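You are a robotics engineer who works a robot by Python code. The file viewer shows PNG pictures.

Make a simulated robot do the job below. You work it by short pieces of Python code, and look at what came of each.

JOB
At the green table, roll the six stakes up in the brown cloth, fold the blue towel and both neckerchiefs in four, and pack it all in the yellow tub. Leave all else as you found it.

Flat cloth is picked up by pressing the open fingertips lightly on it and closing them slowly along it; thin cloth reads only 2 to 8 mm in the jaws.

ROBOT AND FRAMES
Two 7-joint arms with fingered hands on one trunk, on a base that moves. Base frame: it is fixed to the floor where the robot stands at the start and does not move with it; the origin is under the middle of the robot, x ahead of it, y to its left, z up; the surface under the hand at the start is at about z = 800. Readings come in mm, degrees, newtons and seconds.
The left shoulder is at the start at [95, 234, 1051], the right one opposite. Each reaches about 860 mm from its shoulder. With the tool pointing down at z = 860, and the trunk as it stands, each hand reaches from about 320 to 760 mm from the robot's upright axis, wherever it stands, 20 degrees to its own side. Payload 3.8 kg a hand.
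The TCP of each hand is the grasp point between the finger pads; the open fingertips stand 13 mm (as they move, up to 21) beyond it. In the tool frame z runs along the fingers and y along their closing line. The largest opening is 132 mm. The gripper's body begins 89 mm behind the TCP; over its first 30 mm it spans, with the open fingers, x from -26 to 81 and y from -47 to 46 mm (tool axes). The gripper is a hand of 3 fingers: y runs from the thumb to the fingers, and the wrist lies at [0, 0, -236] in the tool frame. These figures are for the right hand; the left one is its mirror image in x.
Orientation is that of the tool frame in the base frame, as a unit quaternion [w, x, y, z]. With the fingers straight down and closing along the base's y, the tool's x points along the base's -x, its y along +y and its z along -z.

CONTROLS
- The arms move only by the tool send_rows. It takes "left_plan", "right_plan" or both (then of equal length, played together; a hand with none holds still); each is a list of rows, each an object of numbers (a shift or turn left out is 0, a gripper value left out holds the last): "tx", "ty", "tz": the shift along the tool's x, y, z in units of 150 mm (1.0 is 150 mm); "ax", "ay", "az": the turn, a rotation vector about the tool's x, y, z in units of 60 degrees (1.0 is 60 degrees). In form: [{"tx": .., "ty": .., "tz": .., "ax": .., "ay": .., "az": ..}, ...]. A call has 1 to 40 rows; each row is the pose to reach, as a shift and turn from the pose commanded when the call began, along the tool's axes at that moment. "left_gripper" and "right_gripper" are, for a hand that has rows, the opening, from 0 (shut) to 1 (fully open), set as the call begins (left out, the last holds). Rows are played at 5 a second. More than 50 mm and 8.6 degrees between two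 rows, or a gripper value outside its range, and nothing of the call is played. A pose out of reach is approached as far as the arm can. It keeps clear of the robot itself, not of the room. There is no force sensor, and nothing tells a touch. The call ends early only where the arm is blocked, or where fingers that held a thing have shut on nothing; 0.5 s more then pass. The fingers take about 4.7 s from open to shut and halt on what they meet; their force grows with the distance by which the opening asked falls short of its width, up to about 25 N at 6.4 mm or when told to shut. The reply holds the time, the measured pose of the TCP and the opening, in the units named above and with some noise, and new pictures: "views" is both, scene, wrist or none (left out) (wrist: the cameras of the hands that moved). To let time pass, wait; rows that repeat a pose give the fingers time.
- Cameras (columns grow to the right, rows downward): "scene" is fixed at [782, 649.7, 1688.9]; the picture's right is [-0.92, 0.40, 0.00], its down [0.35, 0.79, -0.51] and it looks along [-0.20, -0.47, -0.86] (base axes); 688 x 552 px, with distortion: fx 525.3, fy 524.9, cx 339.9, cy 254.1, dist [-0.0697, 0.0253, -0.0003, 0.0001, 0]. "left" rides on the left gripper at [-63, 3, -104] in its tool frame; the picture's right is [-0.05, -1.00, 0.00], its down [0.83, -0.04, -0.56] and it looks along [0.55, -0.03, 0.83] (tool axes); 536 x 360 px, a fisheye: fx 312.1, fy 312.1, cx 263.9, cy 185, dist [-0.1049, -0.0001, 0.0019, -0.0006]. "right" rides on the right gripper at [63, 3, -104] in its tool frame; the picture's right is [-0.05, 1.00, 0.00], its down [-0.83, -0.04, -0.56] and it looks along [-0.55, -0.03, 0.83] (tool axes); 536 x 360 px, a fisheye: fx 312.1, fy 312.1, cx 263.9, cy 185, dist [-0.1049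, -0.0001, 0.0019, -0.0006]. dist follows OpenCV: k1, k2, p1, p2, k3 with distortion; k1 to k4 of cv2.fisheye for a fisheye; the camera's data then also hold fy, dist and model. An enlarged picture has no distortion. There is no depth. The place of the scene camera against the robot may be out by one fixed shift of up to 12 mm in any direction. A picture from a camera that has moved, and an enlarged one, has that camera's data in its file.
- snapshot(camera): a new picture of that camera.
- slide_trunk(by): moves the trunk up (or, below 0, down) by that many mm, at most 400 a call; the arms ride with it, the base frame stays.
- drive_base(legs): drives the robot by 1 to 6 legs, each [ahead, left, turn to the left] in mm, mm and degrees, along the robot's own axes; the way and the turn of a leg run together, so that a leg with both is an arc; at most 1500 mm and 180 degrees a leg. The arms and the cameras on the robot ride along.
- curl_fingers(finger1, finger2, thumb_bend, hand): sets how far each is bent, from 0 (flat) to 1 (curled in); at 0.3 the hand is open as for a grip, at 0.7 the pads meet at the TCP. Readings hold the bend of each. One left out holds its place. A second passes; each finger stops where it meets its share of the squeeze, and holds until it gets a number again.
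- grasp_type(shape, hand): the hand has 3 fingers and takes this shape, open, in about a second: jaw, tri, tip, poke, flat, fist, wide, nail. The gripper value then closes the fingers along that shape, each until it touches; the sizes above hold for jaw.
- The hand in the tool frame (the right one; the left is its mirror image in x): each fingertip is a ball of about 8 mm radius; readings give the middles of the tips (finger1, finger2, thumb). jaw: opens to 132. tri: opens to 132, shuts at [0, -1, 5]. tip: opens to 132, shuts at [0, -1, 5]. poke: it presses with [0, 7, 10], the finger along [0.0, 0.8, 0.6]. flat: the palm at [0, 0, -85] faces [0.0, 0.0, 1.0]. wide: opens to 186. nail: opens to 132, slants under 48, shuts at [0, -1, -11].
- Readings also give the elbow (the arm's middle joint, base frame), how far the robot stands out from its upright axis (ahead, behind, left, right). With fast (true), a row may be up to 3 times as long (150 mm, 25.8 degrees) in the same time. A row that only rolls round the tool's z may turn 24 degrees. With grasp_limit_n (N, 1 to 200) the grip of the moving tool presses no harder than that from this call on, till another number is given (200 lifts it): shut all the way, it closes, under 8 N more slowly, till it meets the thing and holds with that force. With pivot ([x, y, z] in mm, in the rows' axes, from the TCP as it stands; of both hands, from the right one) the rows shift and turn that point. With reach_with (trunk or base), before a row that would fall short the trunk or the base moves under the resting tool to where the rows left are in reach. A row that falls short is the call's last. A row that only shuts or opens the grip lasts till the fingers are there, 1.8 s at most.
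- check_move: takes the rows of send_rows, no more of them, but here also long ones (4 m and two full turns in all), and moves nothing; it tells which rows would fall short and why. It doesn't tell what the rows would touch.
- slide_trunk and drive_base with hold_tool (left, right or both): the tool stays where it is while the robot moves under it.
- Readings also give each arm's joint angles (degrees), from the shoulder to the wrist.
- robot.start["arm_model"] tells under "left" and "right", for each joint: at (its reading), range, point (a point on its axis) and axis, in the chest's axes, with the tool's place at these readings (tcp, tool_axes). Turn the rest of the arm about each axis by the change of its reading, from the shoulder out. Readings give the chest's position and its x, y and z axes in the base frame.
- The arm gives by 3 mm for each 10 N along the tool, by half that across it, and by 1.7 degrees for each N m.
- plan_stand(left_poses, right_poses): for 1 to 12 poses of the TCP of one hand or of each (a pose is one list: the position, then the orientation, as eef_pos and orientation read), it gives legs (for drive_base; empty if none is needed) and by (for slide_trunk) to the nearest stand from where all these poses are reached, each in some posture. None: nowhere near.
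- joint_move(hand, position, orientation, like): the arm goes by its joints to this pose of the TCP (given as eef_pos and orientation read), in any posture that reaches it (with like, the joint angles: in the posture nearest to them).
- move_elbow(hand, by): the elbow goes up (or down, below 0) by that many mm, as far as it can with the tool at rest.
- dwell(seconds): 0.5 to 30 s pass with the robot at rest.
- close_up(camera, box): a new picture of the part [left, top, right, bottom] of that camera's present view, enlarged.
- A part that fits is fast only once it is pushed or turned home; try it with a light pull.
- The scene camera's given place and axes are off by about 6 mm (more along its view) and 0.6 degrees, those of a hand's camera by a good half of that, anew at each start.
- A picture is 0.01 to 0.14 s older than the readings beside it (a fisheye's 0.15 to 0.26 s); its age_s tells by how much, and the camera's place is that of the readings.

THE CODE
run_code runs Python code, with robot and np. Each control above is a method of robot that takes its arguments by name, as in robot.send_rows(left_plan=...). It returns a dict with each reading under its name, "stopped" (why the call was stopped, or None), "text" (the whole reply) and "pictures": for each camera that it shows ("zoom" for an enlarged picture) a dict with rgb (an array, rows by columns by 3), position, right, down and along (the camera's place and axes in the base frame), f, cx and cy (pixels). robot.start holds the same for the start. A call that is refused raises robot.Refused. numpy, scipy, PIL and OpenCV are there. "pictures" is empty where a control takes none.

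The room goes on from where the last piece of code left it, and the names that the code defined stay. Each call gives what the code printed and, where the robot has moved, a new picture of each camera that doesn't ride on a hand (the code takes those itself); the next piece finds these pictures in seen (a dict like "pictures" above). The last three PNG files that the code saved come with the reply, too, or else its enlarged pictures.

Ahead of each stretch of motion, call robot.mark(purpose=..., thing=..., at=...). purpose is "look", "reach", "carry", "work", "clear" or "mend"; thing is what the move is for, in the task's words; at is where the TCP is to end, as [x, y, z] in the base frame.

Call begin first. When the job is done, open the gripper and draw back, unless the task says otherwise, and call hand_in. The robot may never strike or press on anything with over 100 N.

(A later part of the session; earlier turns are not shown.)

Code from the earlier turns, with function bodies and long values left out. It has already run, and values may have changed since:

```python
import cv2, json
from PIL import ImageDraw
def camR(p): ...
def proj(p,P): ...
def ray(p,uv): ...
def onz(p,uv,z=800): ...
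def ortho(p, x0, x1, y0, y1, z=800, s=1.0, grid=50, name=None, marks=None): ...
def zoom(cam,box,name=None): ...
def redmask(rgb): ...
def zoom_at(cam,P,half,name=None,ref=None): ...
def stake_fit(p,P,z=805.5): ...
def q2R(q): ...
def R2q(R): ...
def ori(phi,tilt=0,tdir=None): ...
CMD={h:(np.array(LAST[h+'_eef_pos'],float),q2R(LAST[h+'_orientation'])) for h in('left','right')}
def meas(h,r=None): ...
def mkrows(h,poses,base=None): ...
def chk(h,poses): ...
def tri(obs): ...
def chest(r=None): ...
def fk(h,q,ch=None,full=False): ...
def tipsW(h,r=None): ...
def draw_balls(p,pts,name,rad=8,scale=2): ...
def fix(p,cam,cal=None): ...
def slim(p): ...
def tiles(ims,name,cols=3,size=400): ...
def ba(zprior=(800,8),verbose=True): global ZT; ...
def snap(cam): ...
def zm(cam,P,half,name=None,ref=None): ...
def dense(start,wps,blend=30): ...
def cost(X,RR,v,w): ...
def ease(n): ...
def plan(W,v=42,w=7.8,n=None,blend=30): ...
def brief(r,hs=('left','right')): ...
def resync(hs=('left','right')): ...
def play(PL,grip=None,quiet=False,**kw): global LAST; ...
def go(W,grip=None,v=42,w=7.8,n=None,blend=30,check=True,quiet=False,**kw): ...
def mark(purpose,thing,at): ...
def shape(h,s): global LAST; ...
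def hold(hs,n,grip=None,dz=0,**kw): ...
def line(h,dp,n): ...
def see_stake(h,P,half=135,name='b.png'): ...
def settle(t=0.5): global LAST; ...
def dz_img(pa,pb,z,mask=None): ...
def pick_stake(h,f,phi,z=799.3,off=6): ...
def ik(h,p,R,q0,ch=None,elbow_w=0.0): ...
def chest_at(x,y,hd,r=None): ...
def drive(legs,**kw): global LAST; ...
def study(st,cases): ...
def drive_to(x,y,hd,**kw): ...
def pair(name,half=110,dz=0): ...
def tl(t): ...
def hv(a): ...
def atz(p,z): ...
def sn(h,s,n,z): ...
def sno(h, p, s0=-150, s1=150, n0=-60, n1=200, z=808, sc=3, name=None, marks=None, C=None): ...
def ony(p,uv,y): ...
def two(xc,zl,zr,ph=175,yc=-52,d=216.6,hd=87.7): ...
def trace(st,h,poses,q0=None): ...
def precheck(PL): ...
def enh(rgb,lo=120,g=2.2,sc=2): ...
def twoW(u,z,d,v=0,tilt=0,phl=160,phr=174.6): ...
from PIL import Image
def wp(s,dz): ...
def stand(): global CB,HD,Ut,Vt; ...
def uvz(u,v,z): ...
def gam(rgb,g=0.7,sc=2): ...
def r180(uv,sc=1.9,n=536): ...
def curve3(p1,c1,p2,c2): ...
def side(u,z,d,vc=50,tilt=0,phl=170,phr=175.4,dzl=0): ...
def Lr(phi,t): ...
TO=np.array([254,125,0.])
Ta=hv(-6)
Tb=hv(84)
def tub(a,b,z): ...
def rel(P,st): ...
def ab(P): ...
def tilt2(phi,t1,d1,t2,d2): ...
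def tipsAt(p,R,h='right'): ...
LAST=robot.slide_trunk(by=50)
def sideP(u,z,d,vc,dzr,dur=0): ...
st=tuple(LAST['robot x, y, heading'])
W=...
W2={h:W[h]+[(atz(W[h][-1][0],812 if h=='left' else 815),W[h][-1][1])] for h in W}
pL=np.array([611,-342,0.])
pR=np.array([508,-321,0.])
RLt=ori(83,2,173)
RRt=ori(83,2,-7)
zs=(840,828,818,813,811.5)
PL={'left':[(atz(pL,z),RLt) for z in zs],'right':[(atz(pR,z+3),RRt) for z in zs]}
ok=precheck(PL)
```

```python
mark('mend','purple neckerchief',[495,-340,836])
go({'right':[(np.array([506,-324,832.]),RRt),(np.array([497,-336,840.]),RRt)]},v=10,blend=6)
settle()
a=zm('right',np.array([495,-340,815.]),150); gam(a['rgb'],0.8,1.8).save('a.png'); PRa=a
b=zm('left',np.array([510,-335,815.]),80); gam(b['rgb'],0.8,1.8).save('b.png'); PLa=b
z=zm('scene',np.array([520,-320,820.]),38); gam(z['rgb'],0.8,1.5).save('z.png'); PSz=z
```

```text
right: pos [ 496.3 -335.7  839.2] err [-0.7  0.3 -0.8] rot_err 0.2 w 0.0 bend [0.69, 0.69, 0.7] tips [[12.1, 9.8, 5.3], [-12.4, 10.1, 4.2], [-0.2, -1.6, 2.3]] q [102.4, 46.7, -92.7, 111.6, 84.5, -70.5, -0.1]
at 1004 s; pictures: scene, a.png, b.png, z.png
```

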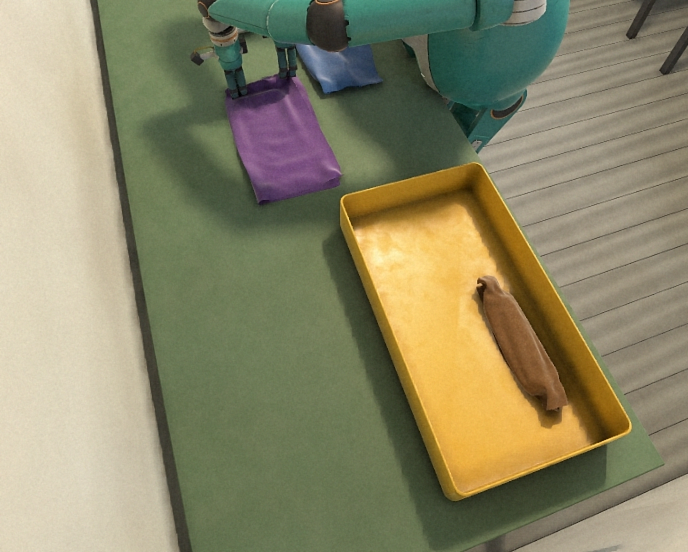

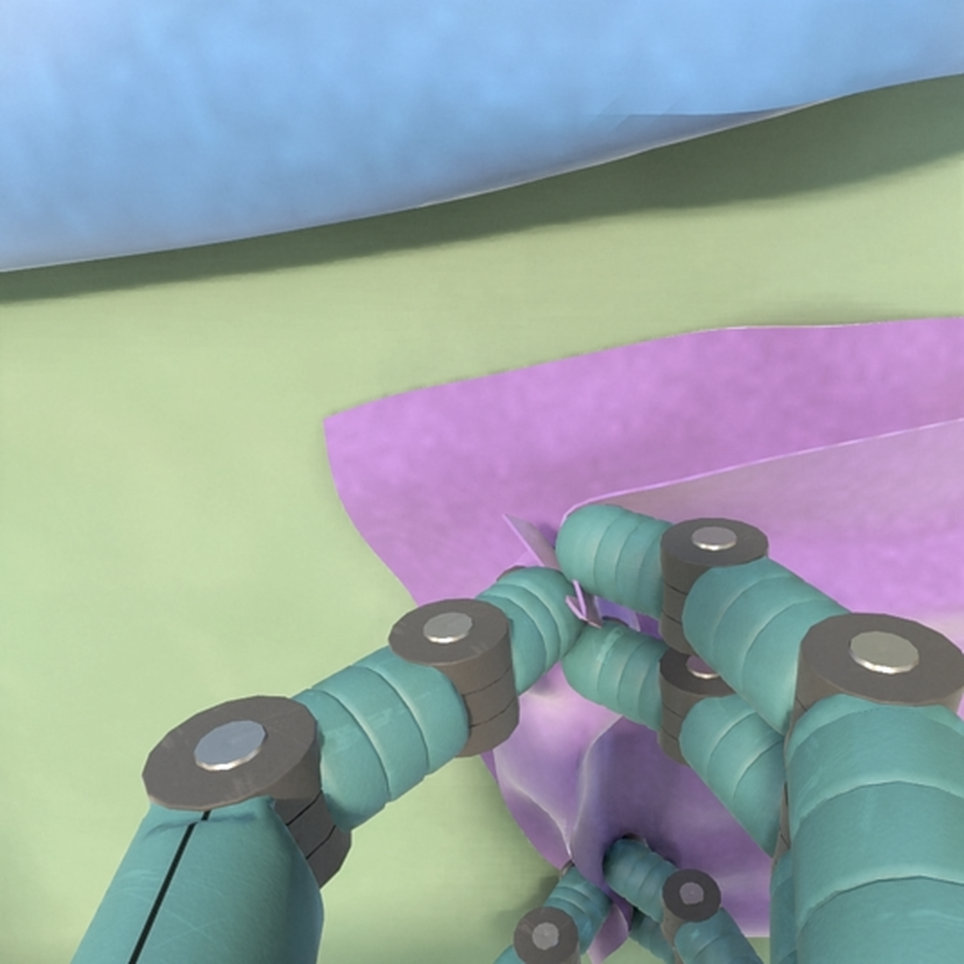

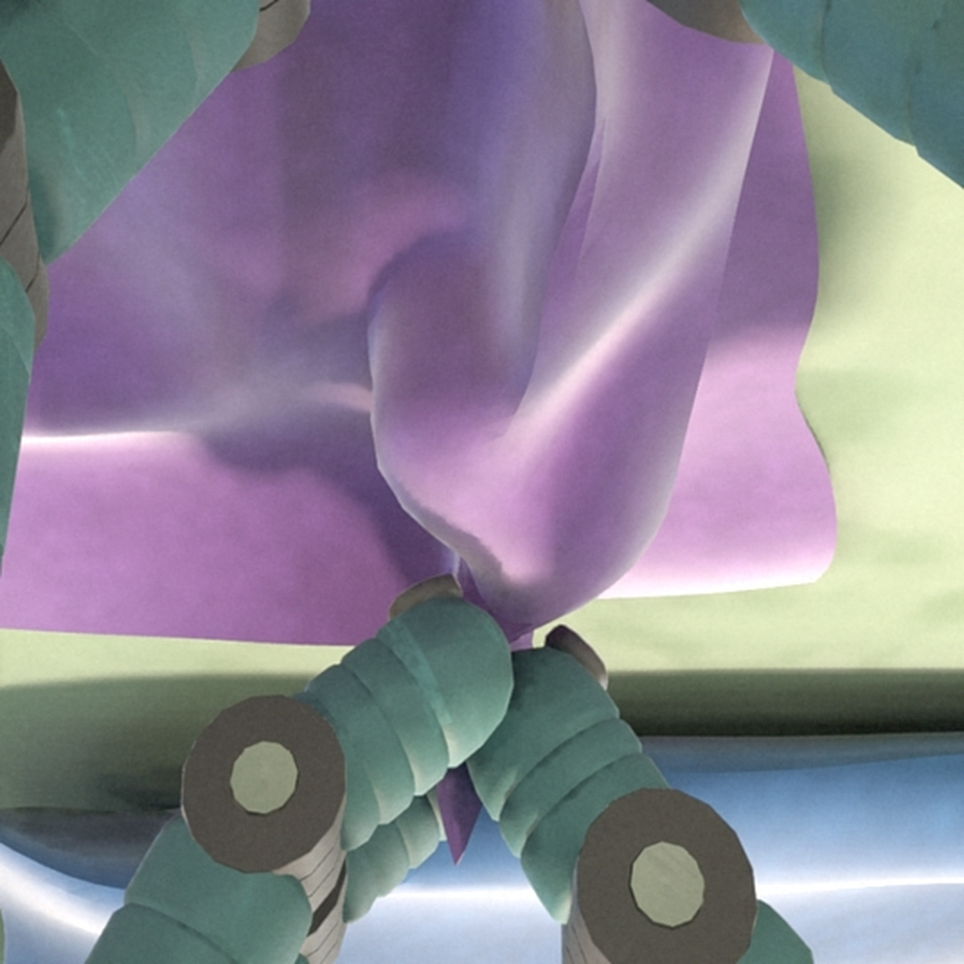

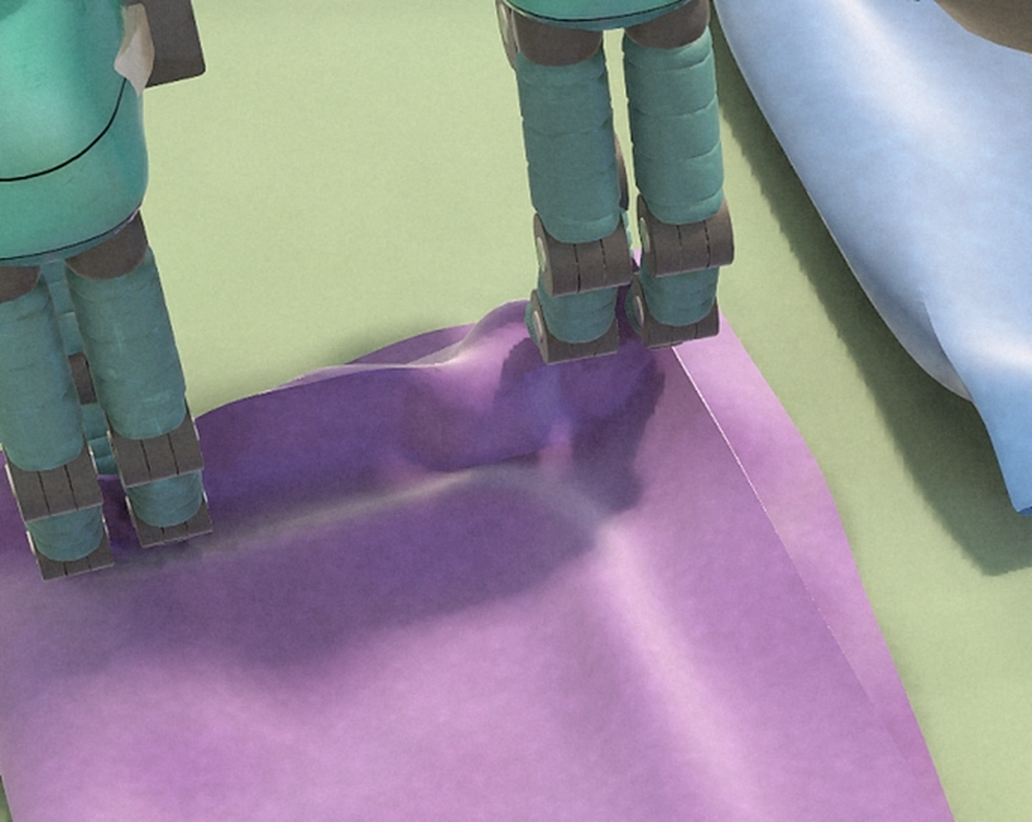

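```python
z=zm('scene',np.array([570,-170,805.]),95); 
ortho(z,430,700,-420,60,803,3,20,'o.png')
z2=zm('scene',np.array([520,-10,805.]),32); gam(z2['rgb'],0.8,1.5).save('z.png')
pr=snap('right'); ortho(pr,440,560,-410,-180,804,5,10,'r.png',marks=tipsW('right'))
print(onz(PRa,[np.array([324,418])/1.8,np.array([500,375])/1.8,np.array([730,327])/1.8,np.array([400,580])/1.8],805))
print(tri([(PRa,[np.array([503,515])/1.8]),(PLa,[np.array([458,865])/1.8])]))
```

```text
[[ 464.7 -375.2  805. ]
 [ 462.5 -339.6  805. ]
 [ 461.2 -296.5  805. ]
 [ 502.6 -372.4  805. ]]
(array([ 474.9, -334.1,  839.8]), [4.516925795539029, 4.516925795539151])
at 1004 s; pictures: o.png, z.png, r.png
```

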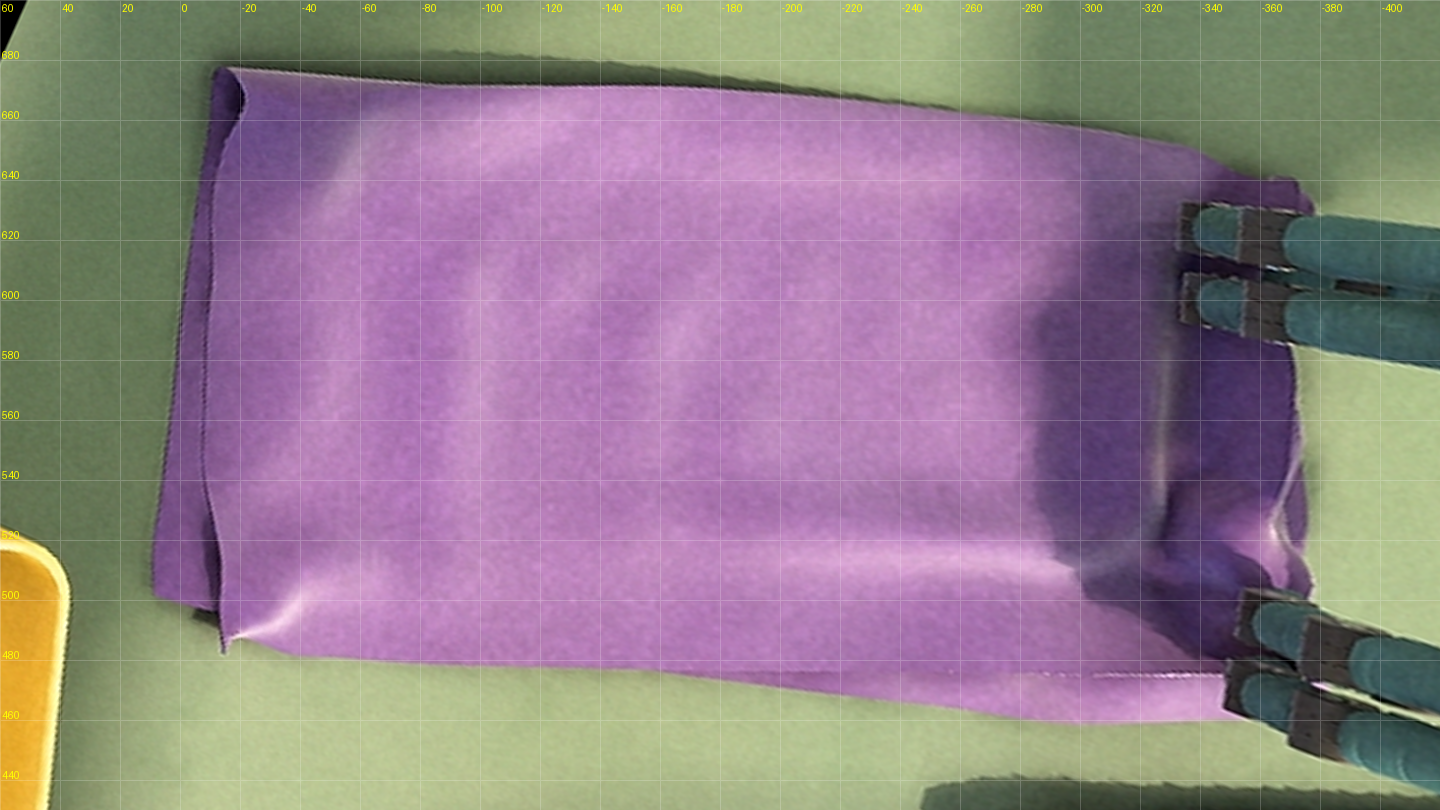

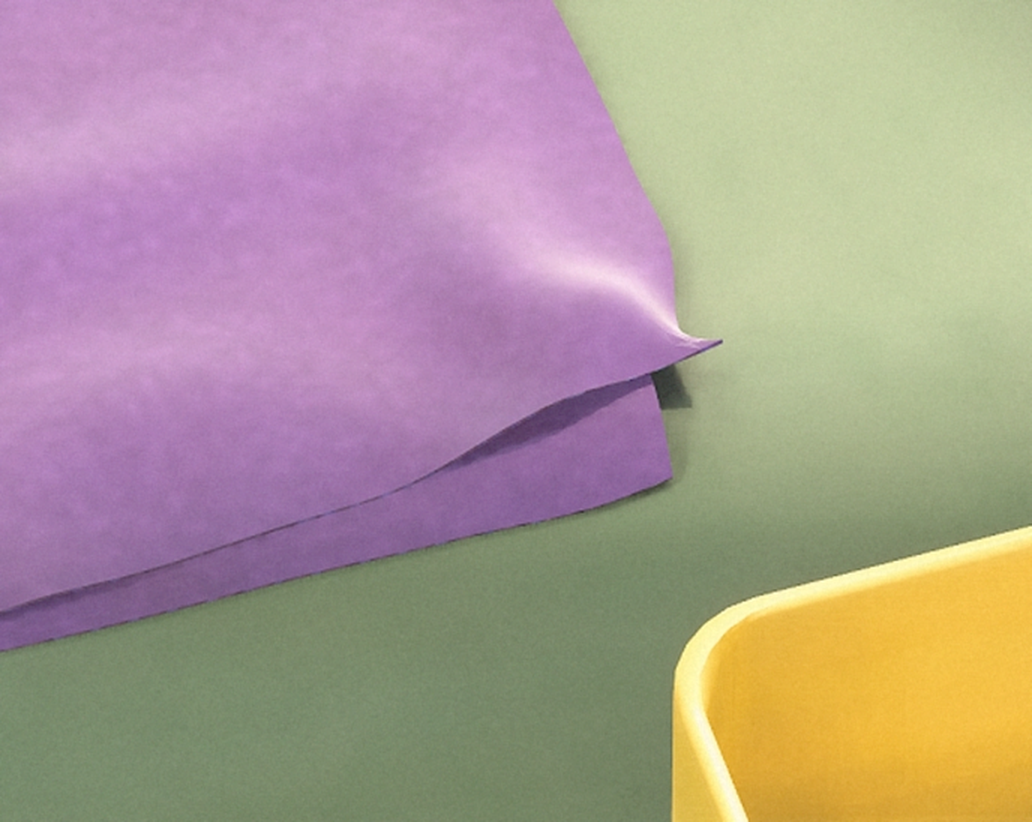

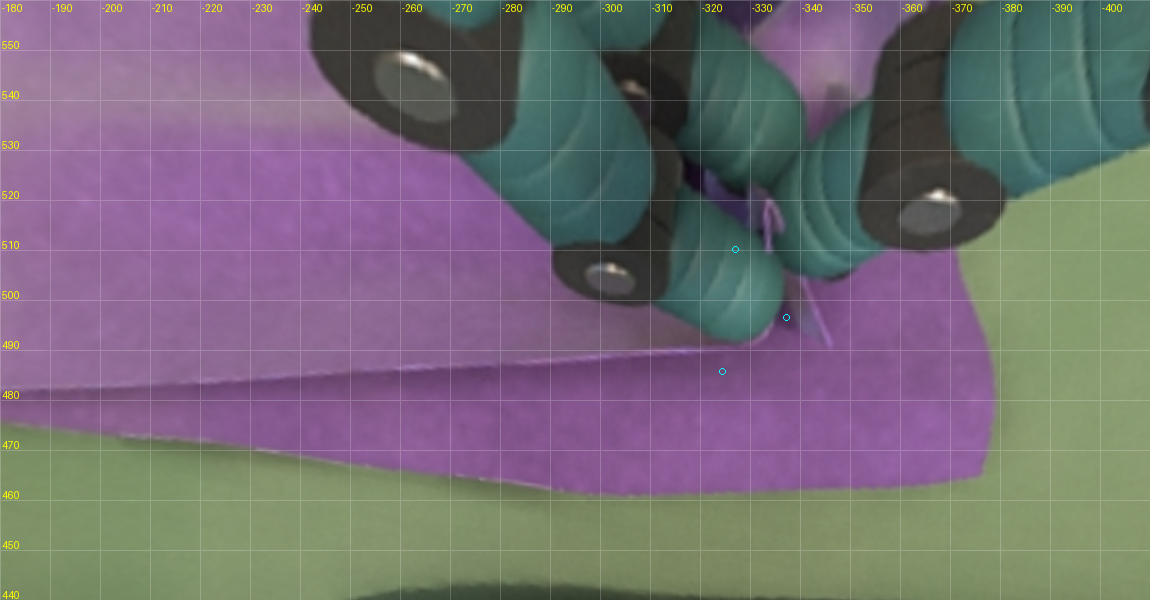

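```python
mark('mend','purple neckerchief',[483,-350,822])
go({'right':[(np.array([486,-324,832.]),RRt),(np.array([485,-322,822.]),RRt)]},v=10,blend=5,quiet=True)
p=CMD['right'][0].copy()
play({'right':[(p,RRt)]*2+[(p+np.array([-0.12,-1,0.])*8*(i+1)+[0,0,0.5*i],RRt) for i in range(6)]},{'right':42})
go({'right':[(CMD['right'][0]+[0,-2,15],RRt),(np.array([487,-345,862.]),RRt)]},v=16,blend=8)
settle()
a=zm('right',np.array([490,-340,808.]),170); gam(a['rgb'],0.8,1.8).save('a.png'); PRa=a
ortho(a,440,570,-410,-270,805,6,10,'o.png',marks=tipsW('right'))
b=zm('left',np.array([505,-340,810.]),80); gam(b['rgb'],0.8,1.8).save('b.png'); PLa=b
```

```text
right: pos [ 478.2 -370.1  823.7] err [-1.  -0.1 -0.8] rot_err 0.2 w 42.7 bend [0.57, 0.57, 0.57] tips [[11.8, 28.5, 4.7], [-12.3, 28.8, 4.8], [0.2, -30.0, 3.5]] q [100.5, 52.3, -95.1, 117.3, 81.0, -68.2, 0.5]
right: pos [ 486.8 -344.9  861.8] err [-0.2  0.1 -0.2] rot_err 0.2 w 42.7 bend [0.57, 0.57, 0.57] tips [[11.8, 28.5, 4.7], [-12.3, 28.8, 4.8], [0.2, -30.0, 3.5]] q [104.4, 49.9, -91.6, 115.6, 86.5, -71.9, 0.5]
at 1009 s; pictures: scene, a.png, o.png, b.png
```

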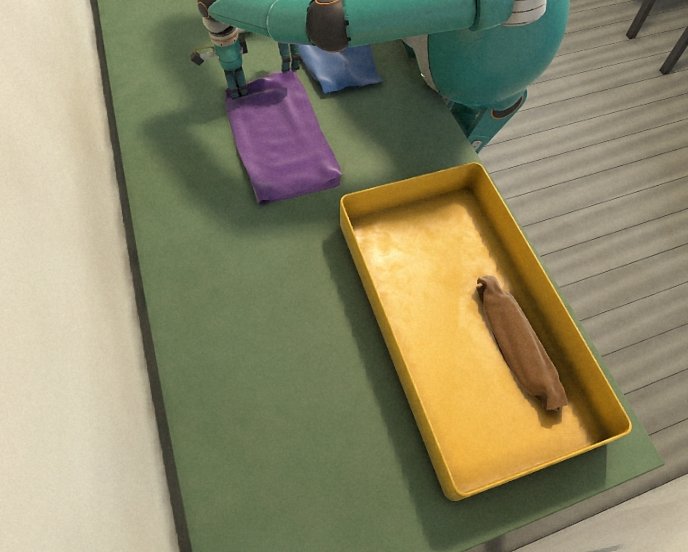

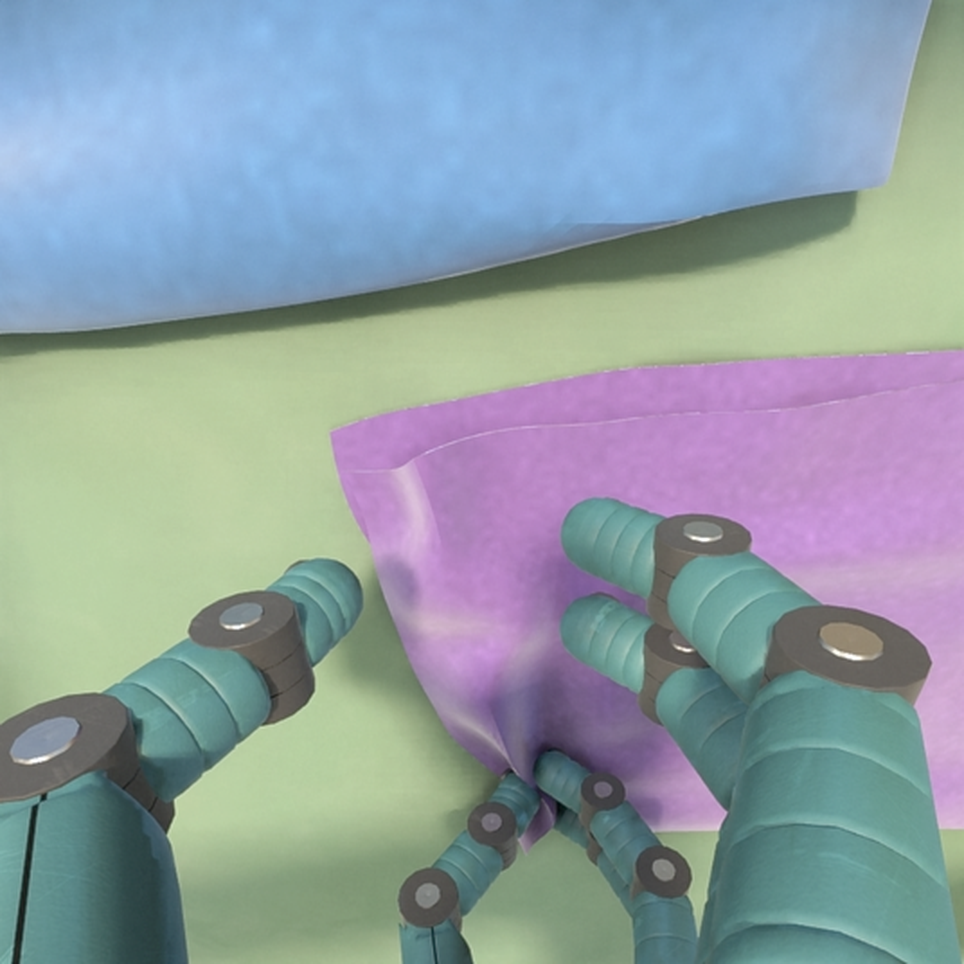

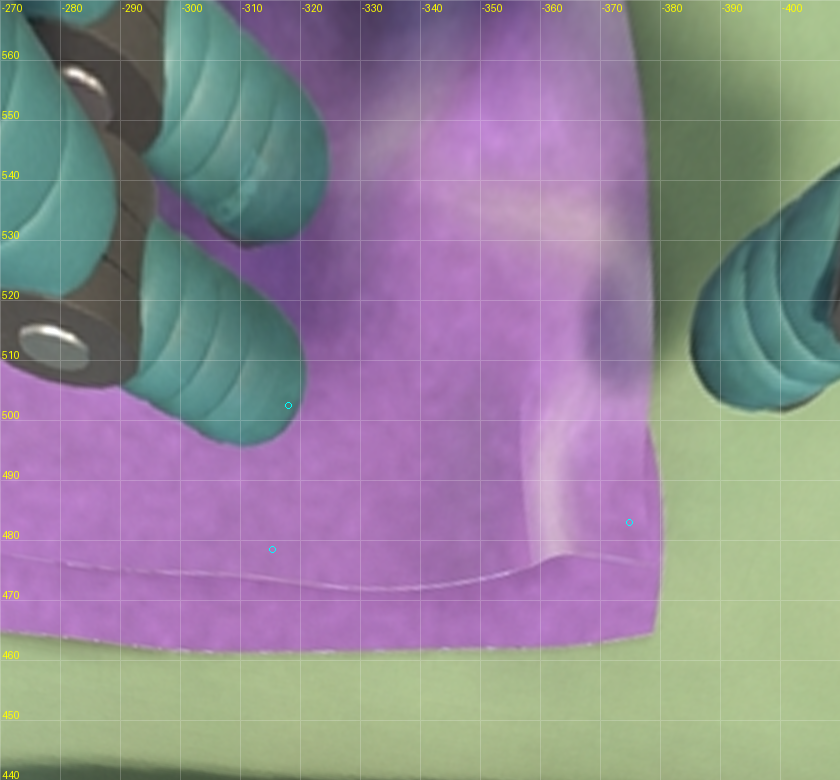

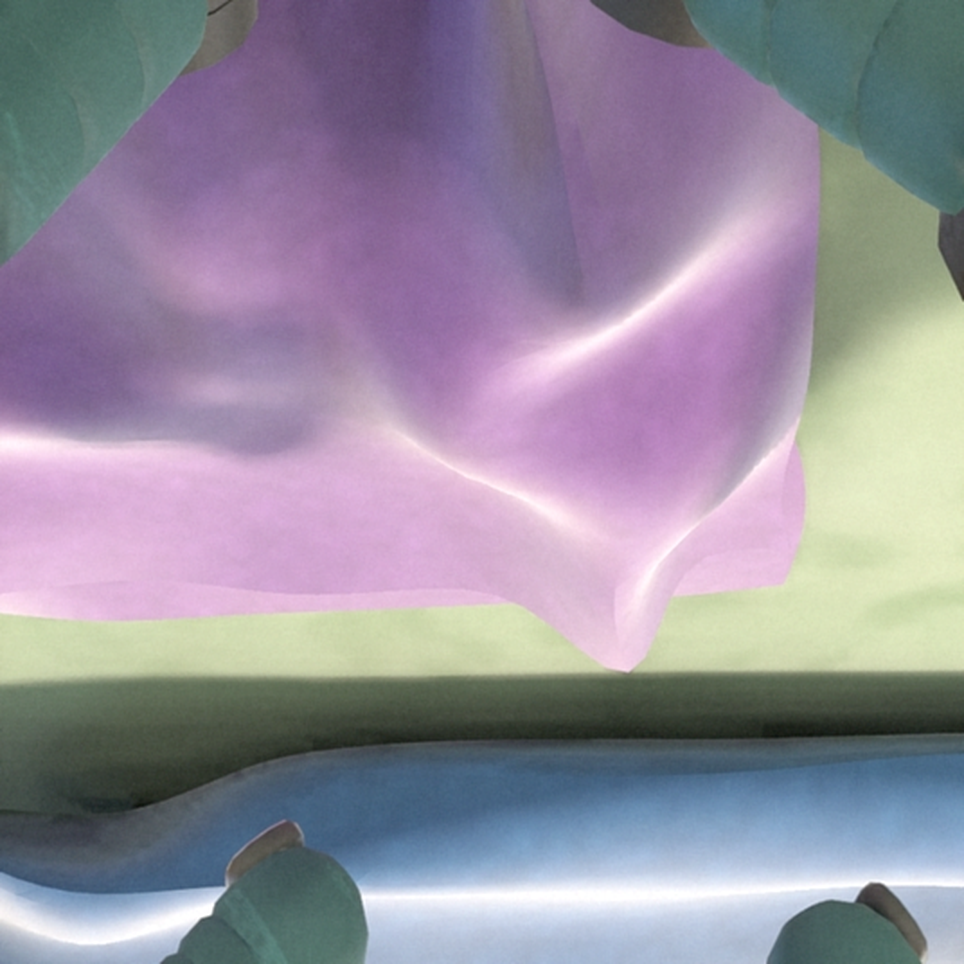

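```python
RR2=tilt2(84,1,84,1,-6)
pR=np.array([500,-340,0.])
mark('reach','purple neckerchief',atz(pR,814.5))
play({'right':[(np.array([494,-342,850.]),RR2)]+[(atz(pR,z),RR2) for z in (836,825,818,815,814.5)]})
hold(['right'],10,{'right':0})
settle()
a=zm('right',tipsW('right').mean(0),110); gam(a['rgb'],0.8,1.7).save('a.png')
b=zm('left',np.array([510,-340,815.]),80); gam(b['rgb'],0.8,1.7).save('b.png')
```

```text
right: pos [ 499.5 -338.8  816.7] err [-0.5  1.2  2.2] rot_err 0.2 w 43.4 bend [0.58, 0.57, 0.57] tips [[12.4, 28.2, 4.9], [-12.3, 28.8, 4.8], [0.2, -30.0, 3.5]] q [99.9, 46.3, -94.0, 109.0, 83.9, -67.7, -3.6]
right: pos [ 499.9 -338.3  817.2] err [-0.1  1.7  2.7] rot_err 0.3 w 2.5 bend [0.66, 0.71, 0.7] tips [[12.2, 16.3, 2.9], [-12.1, 5.6, 6.6], [0.6, -5.7, 4.1]] q [100.0, 46.4, -93.9, 109.3, 83.7, -67.6, -3.4]
at 1016 s; pictures: scene, a.png, b.png
```

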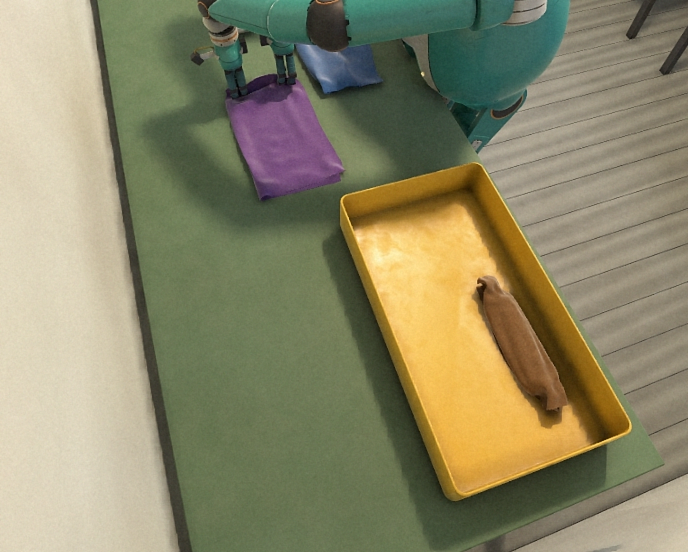

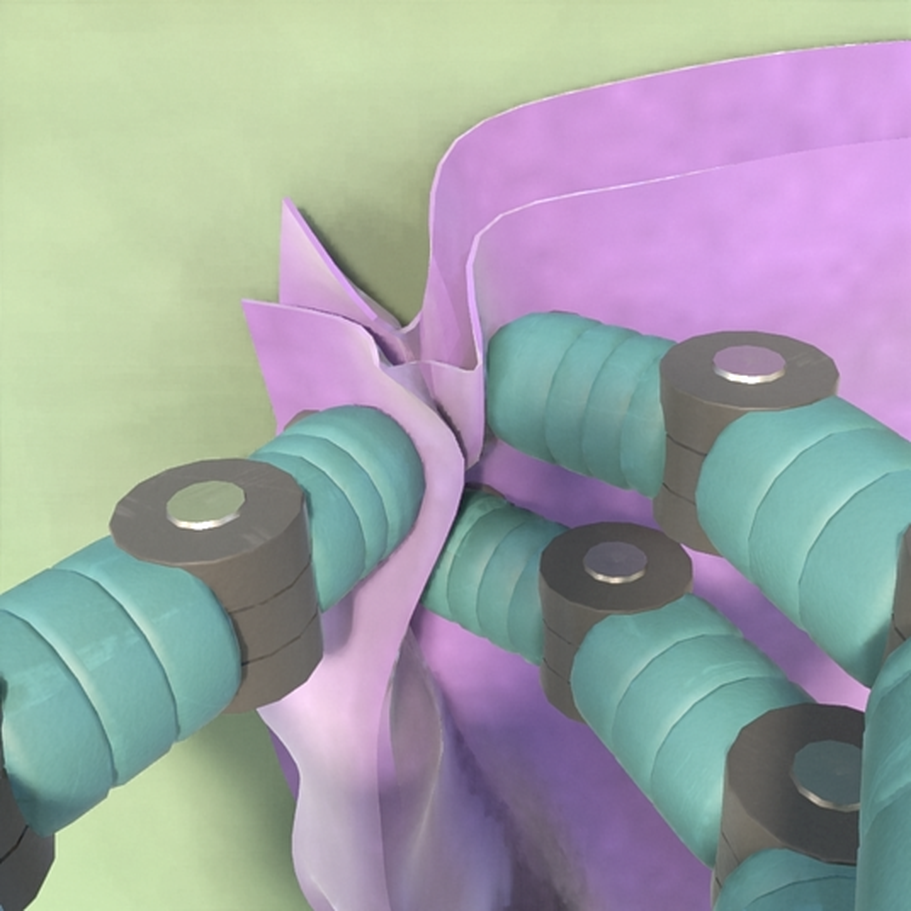

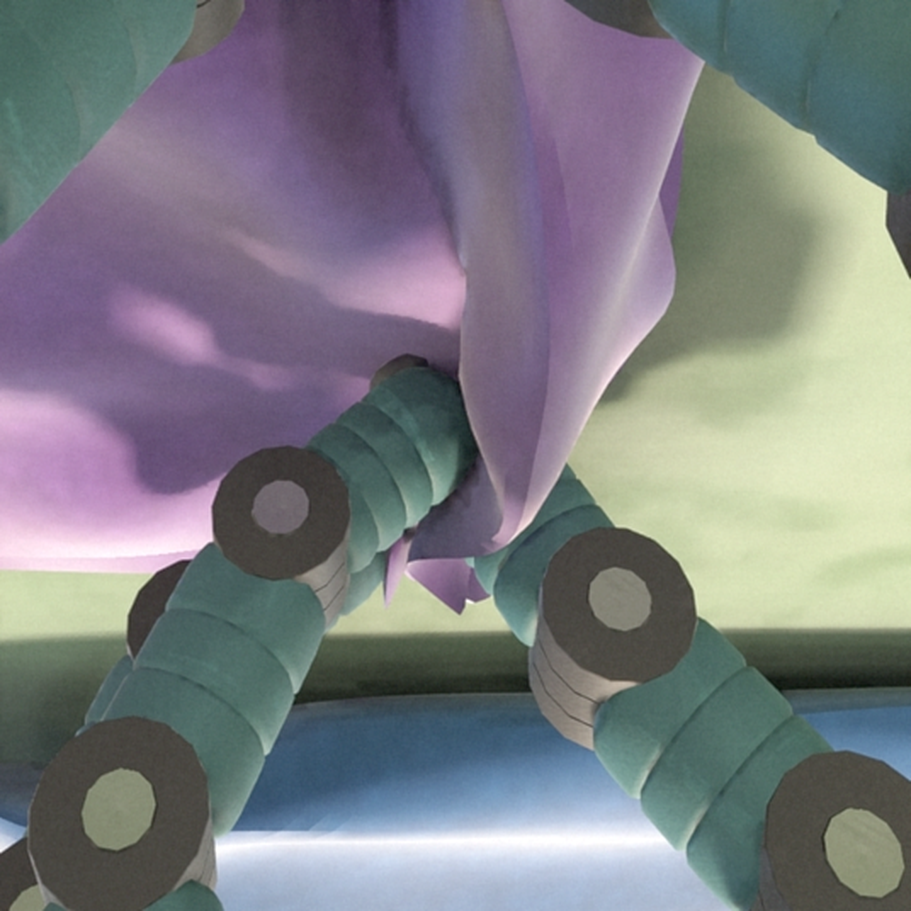

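```python
def tubview(p,z,a0=-30,a1=330,b0=-40,b1=600,s=2.0,grid=50,g=0.8):
    W=int((b1-b0)*s);H=int((a1-a0)*s)
    bs=b1-(np.arange(W)+.5)/s; as_=a1-(np.arange(H)+.5)/s
    A,B=np.meshgrid(as_,bs,indexing='ij')
    P=TO[None,None,:]+A[...,None]*Ta+B[...,None]*Tb; P[...,2]=z
    uv=proj(p,P).astype(np.float32)
    im=cv2.remap(np.ascontiguousarray(p['rgb']),uv[...,0],uv[...,1],cv2.INTER_CUBIC)
    I=gam(im,g,1).convert('RGBA'); ov=Image.new('RGBA',I.size,(0,0,0,0)); D=ImageDraw.Draw(ov)
    for a in range(int(np.ceil(a0/grid))*grid,int(a1)+1,grid):
        v=(a1-a)*s; D.line([(0,v),(W,v)],fill=(255,255,255,60)); D.text((2,v-11),str(a),fill=(0,0,255,255))
    for b in range(int(np.ceil(b0/grid))*grid,int(b1)+1,grid):
        u=(b1-b)*s; D.line([(u,0),(u,H)],fill=(255,255,255,60)); D.text((u+2,2),str(b),fill=(0,0,255,255))
    return Image.alpha_composite(I,ov).convert('RGB')
z=zm('scene',tub(150,280,840),190)
tubview(z,806).save('a.png'); tubview(z,884).save('b.png')
```

```text
at 1016 s; pictures: a.png, b.png
```

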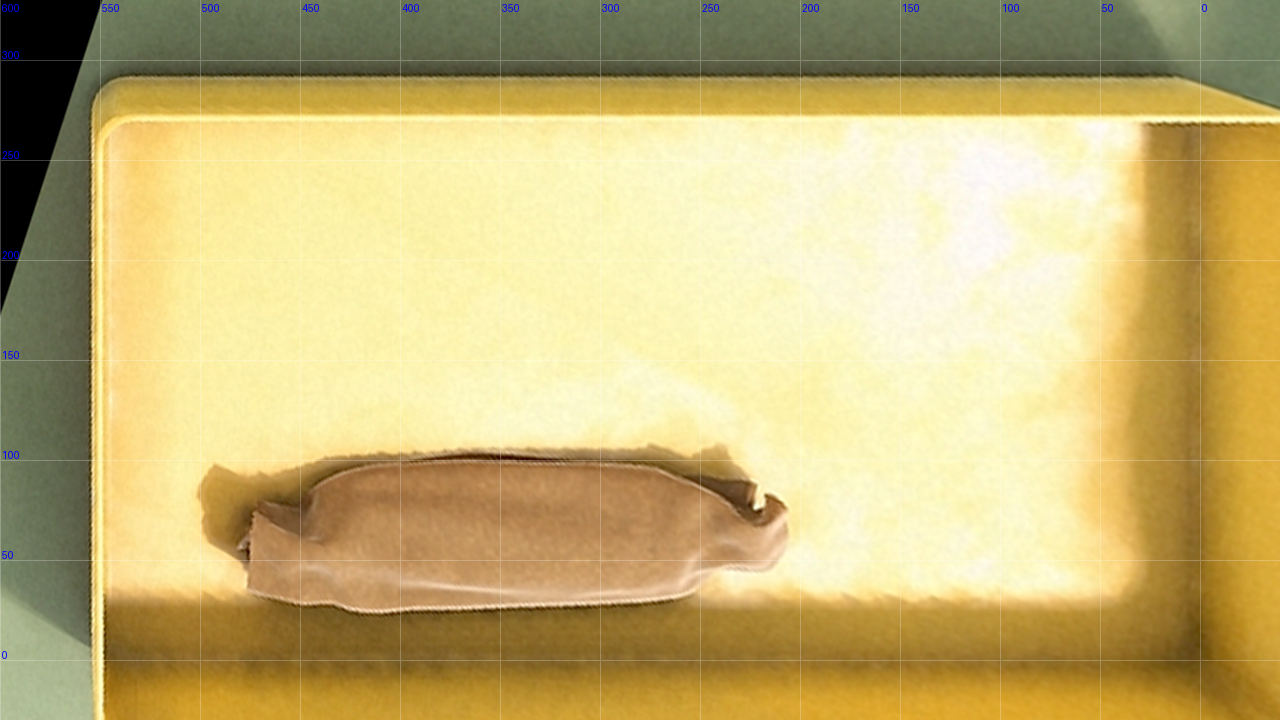

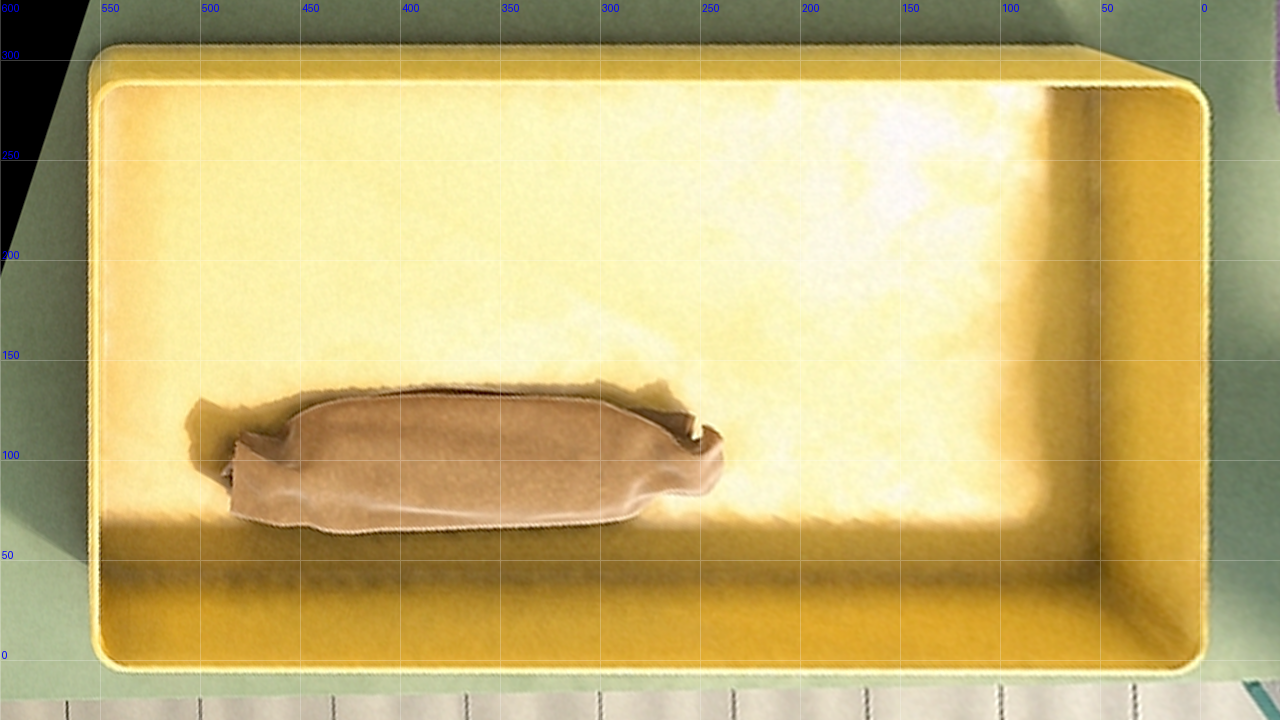

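```python
stand()
RLh=ori(85.3,3,175.3); RRh=ori(85.3,3,-4.7)
EL=uvz(508,5,1178); ER=uvz(398,5,1181); print(EL,ER)
W={'left':[(np.array([611,-338,850.]),RLt),(np.array([607,-290,990.]),RLh),(np.array([600,-262,1110.]),RLh),(EL,RLh)],
   'right':[(np.array([500,-334,853.]),RR2),(np.array([497,-283,993.]),RRh),(np.array([490,-253,1113.]),RRh),(ER,RRh)]}
ok=precheck(plan(W,30,7.8,None,25)); print(ok)
if ok:
    mark('carry','purple neckerchief',tub(134,400,965))
    go(W,v=30,blend=25)
    settle(1.0)
    z=zm('scene',np.array([540,-270,950.]),110); gam(z['rgb'],0.7,1.5).save('z.png')
    pl=snap('left'); pr=snap('right')
    W_=Image.new('RGB',(1072,1440)); W_.paste(gam(pl['rgb'],0.8,2),(0,0)); W_.paste(gam(pr['rgb'],0.7,2),(0,720)); W_.save('b.png')
```

```text
[ 593.3 -274.1 1178. ] [ 483.7 -265.1 1181. ]
True
left: pos [ 593.  -272.9 1178.1] err [-0.3  1.2  0.1] rot_err 0.4 w 0.0 bend [0.71, 0.71, 0.7] tips [[-12.4, 5.7, 4.7], [11.8, 5.1, 6.1], [-0.5, -8.0, 4.5]] q [132.6, 32.7, -79.9, 57.0, -62.5, 106.7, -33.4]
right: pos [ 483.3 -265.3 1180. ] err [-0.4 -0.2 -1. ] rot_err 0.2 w 0.0 bend [0.69, 0.7, 0.7] tips [[12.3, 11.7, 1.9], [-11.7, 6.3, 7.1], [-0.3, -5.3, 3.9]] q [134.2, 43.6, -72.7, 92.1, 119.5, -100.0, -7.8]
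at 1021 s; pictures: scene, z.png, b.png
```

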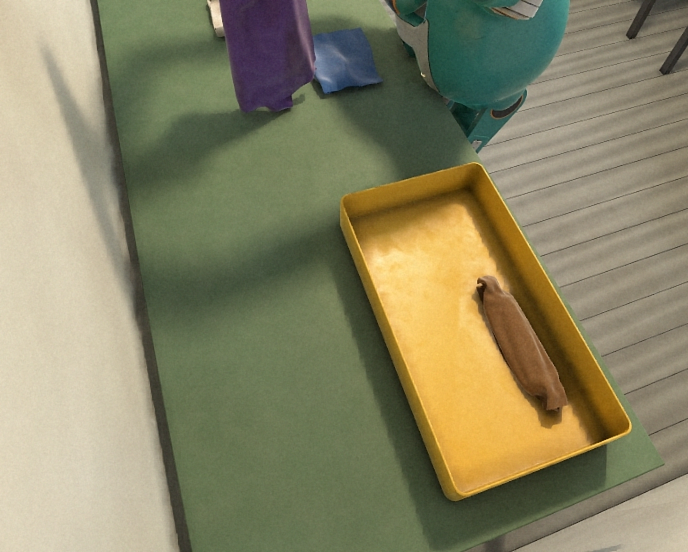

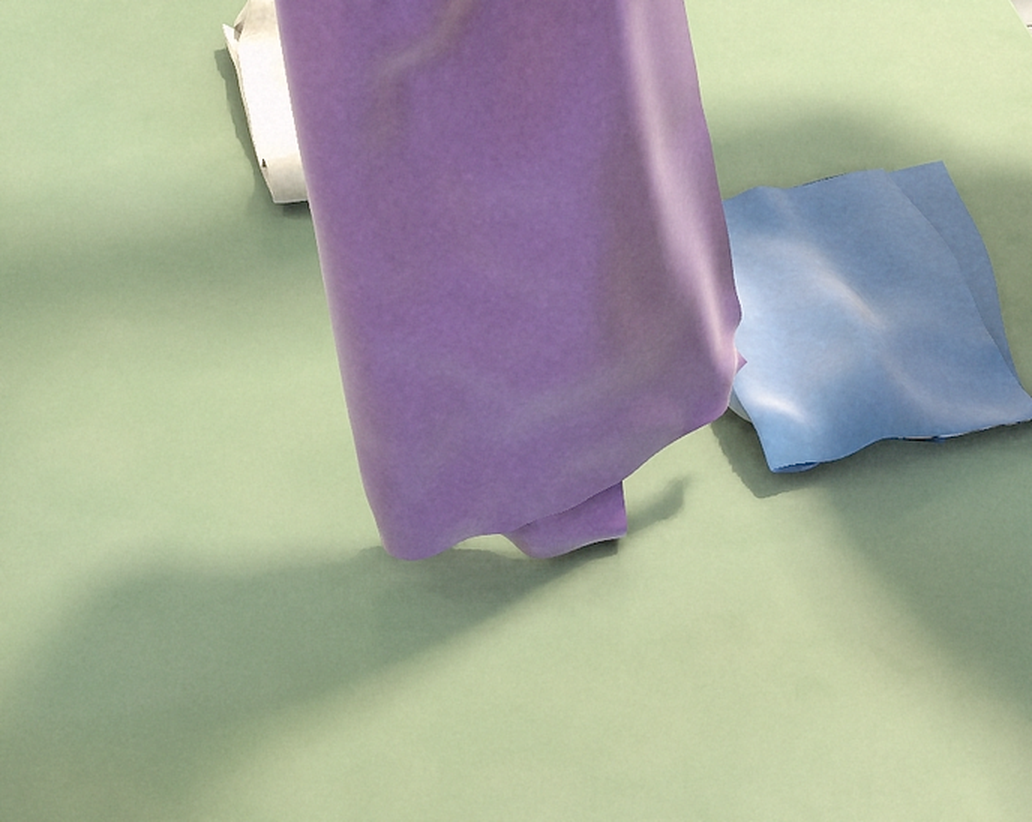

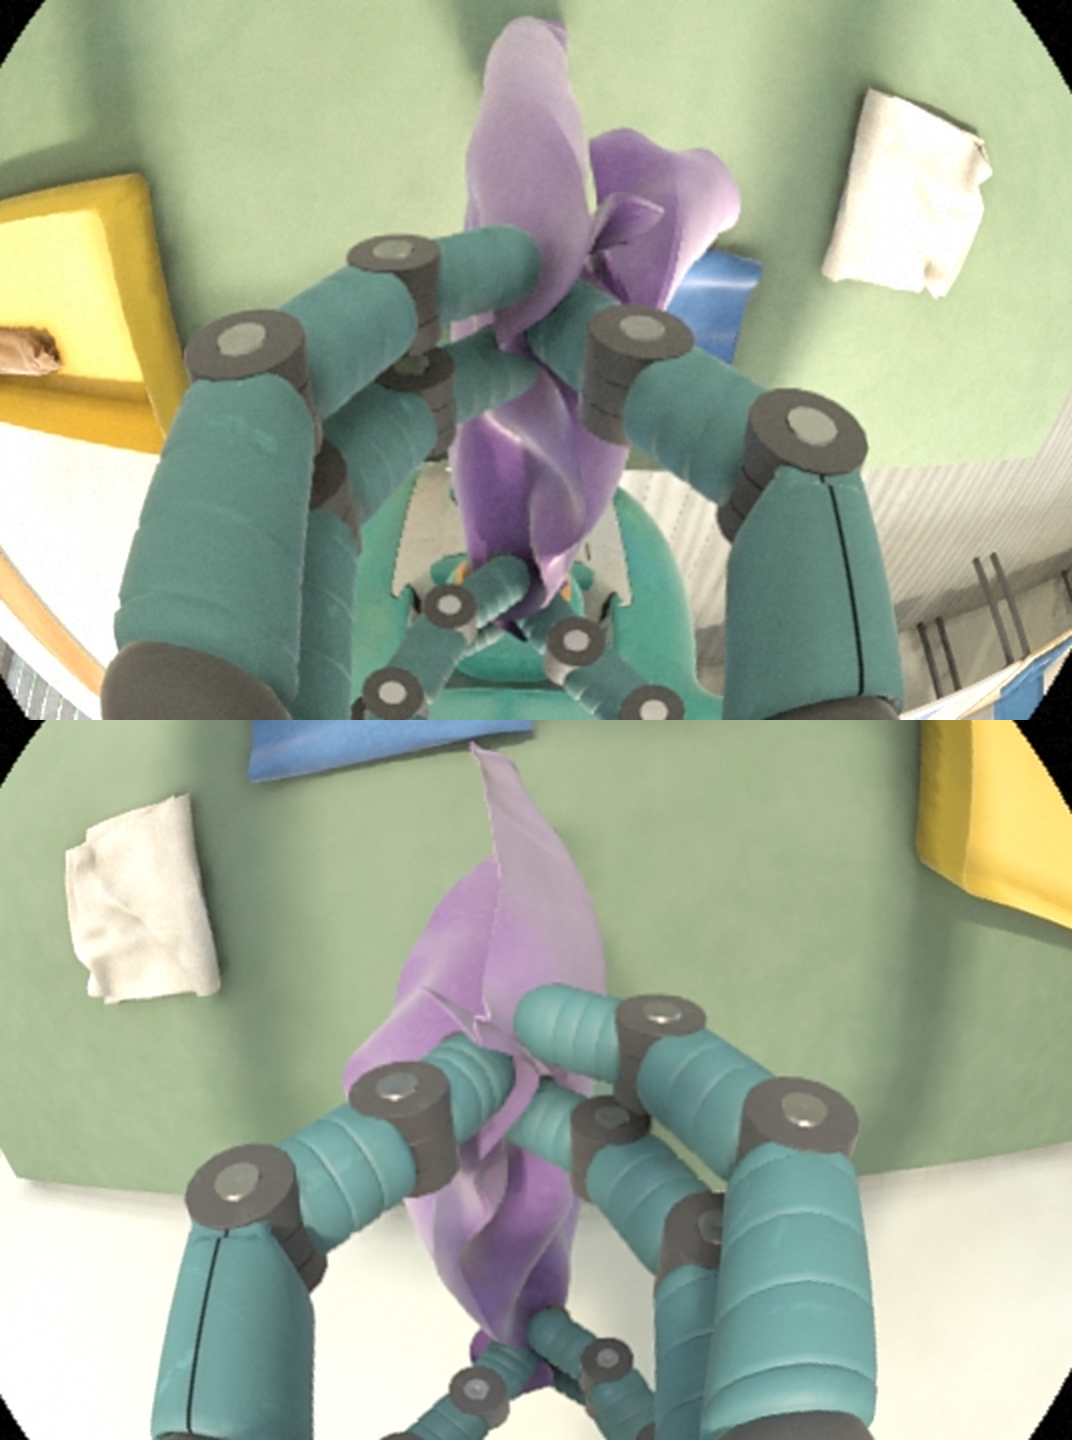

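```python
print(tri([(z,[np.array([745,362])/1.5]),(pr,[np.array([472,24])/2])]))
Wl=[(618,-150,1180),(622,-50,1172),(622,-75,1140),(622,-135,1105),(620,-205,1045),(618,-290,945),(616,-345,868),(615,-372,838)]
W={'left':[(np.array(p,float),RLh) for p in Wl],'right':[(np.array(p,float)+[-109.5,9,3 if p[2]>850 else -10],RRh) for p in Wl]}
st=tuple(LAST['robot x, y, heading'])
for h in W:
    for row in trace(st,h,W[h]): print(h,row)
print(precheck(plan(W,32,7.8,None,22)))
```

```text
(array([ 429.8, -288.8,  856.9]), [4.11533552111787, 4.115335521117951])
left (0, [129, 50, -80, 68, -64, 108, -41], [439, 59, 1322])
left (0, [126, 63, -81, 74, -66, 109, -49], [417, 131, 1312])
left (0, [123, 62, -81, 78, -66, 105, -45], [426, 125, 1301])
left (0, [122, 54, -82, 78, -67, 100, -39], [446, 90, 1290])
left (0, [119, 45, -83, 77, -69, 93, -33], [467, 43, 1265])
left (0, [113, 29, -87, 68, -74, 84, -29], [482, -33, 1212])
left (0, [108, 16, -89, 54, -77, 79, -31], [474, -97, 1161])
left (0, [106, 8, -90, 43, -78, 78, -35], [459, -134, 1137])
right (0, [139, 20, -75, 64, 117, -101, -12], [390, -409, 1345])
right (0, [146, -7, -76, 20, 116, -106, -27], [332, -265, 1308])
right (0, [140, 5, -77, 47, 115, -99, -16], [376, -330, 1316])
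right (0, [134, 19, -78, 70, 114, -93, -9], [407, -407, 1313])
right (0, [127, 31, -81, 90, 110, -86, -4], [424, -484, 1292])
right (0, [116, 42, -88, 106, 99, -77, -3], [426, -564, 1246])
right (0, [108, 48, -94, 111, 89, -70, -4], [418, -606, 1207])
right (0, [103, 50, -97, 112, 84, -66, -5], [412, -624, 1184])
True
at 1022 s; pictures: scene
```

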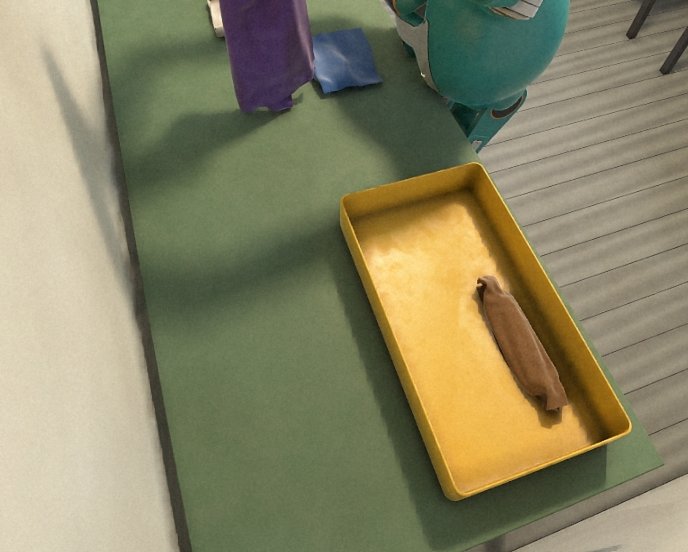

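```python
Wl=[(615,-160,1178),(622,-55,1165),(622,-82,1125),(622,-140,1085),(620,-210,1025),(618,-285,940),(616,-335,868),(615,-358,842)]
W={'left':[(np.array(p,float),RLh) for p in Wl],'right':[(np.array(p,float)+[-109.5,9,3 if p[2]>850 else -16],RRh) for p in Wl]}
mark('mend','purple neckerchief',W['right'][-1][0])
go(W,v=32,blend=22)
settle(0.6)
z=zm('scene',np.array([560,-200,805.]),100); ortho(z,400,720,-440,40,803,2.6,20,'o.png')
pl=snap('left'); pr=snap('right')
W_=Image.new('RGB',(1072,1440)); W_.paste(gam(pl['rgb'],0.8,2),(0,0)); W_.paste(gam(pr['rgb'],0.7,2),(0,720)); W_.save('b.png')
```

```text
left: pos [ 615.1 -357.6  841.9] err [ 0.1  0.4 -0.1] rot_err 0.2 w 0.0 bend [0.71, 0.71, 0.7] tips [[-12.4, 5.7, 4.7], [11.8, 5.1, 6.1], [-0.5, -8.0, 4.5]] q [106.8, 11.8, -91.4, 48.8, -76.6, 77.3, -33.1]
right: pos [ 504.5 -348.9  825.6] err [-1.   0.1 -0.4] rot_err 0.4 w 0.0 bend [0.69, 0.7, 0.7] tips [[11.9, 11.3, 2.5], [-11.7, 6.3, 7.1], [-0.3, -5.3, 3.9]] q [103.9, 47.4, -97.6, 110.5, 84.3, -66.1, -3.6]
at 1028 s; pictures: scene, o.png, b.png
```

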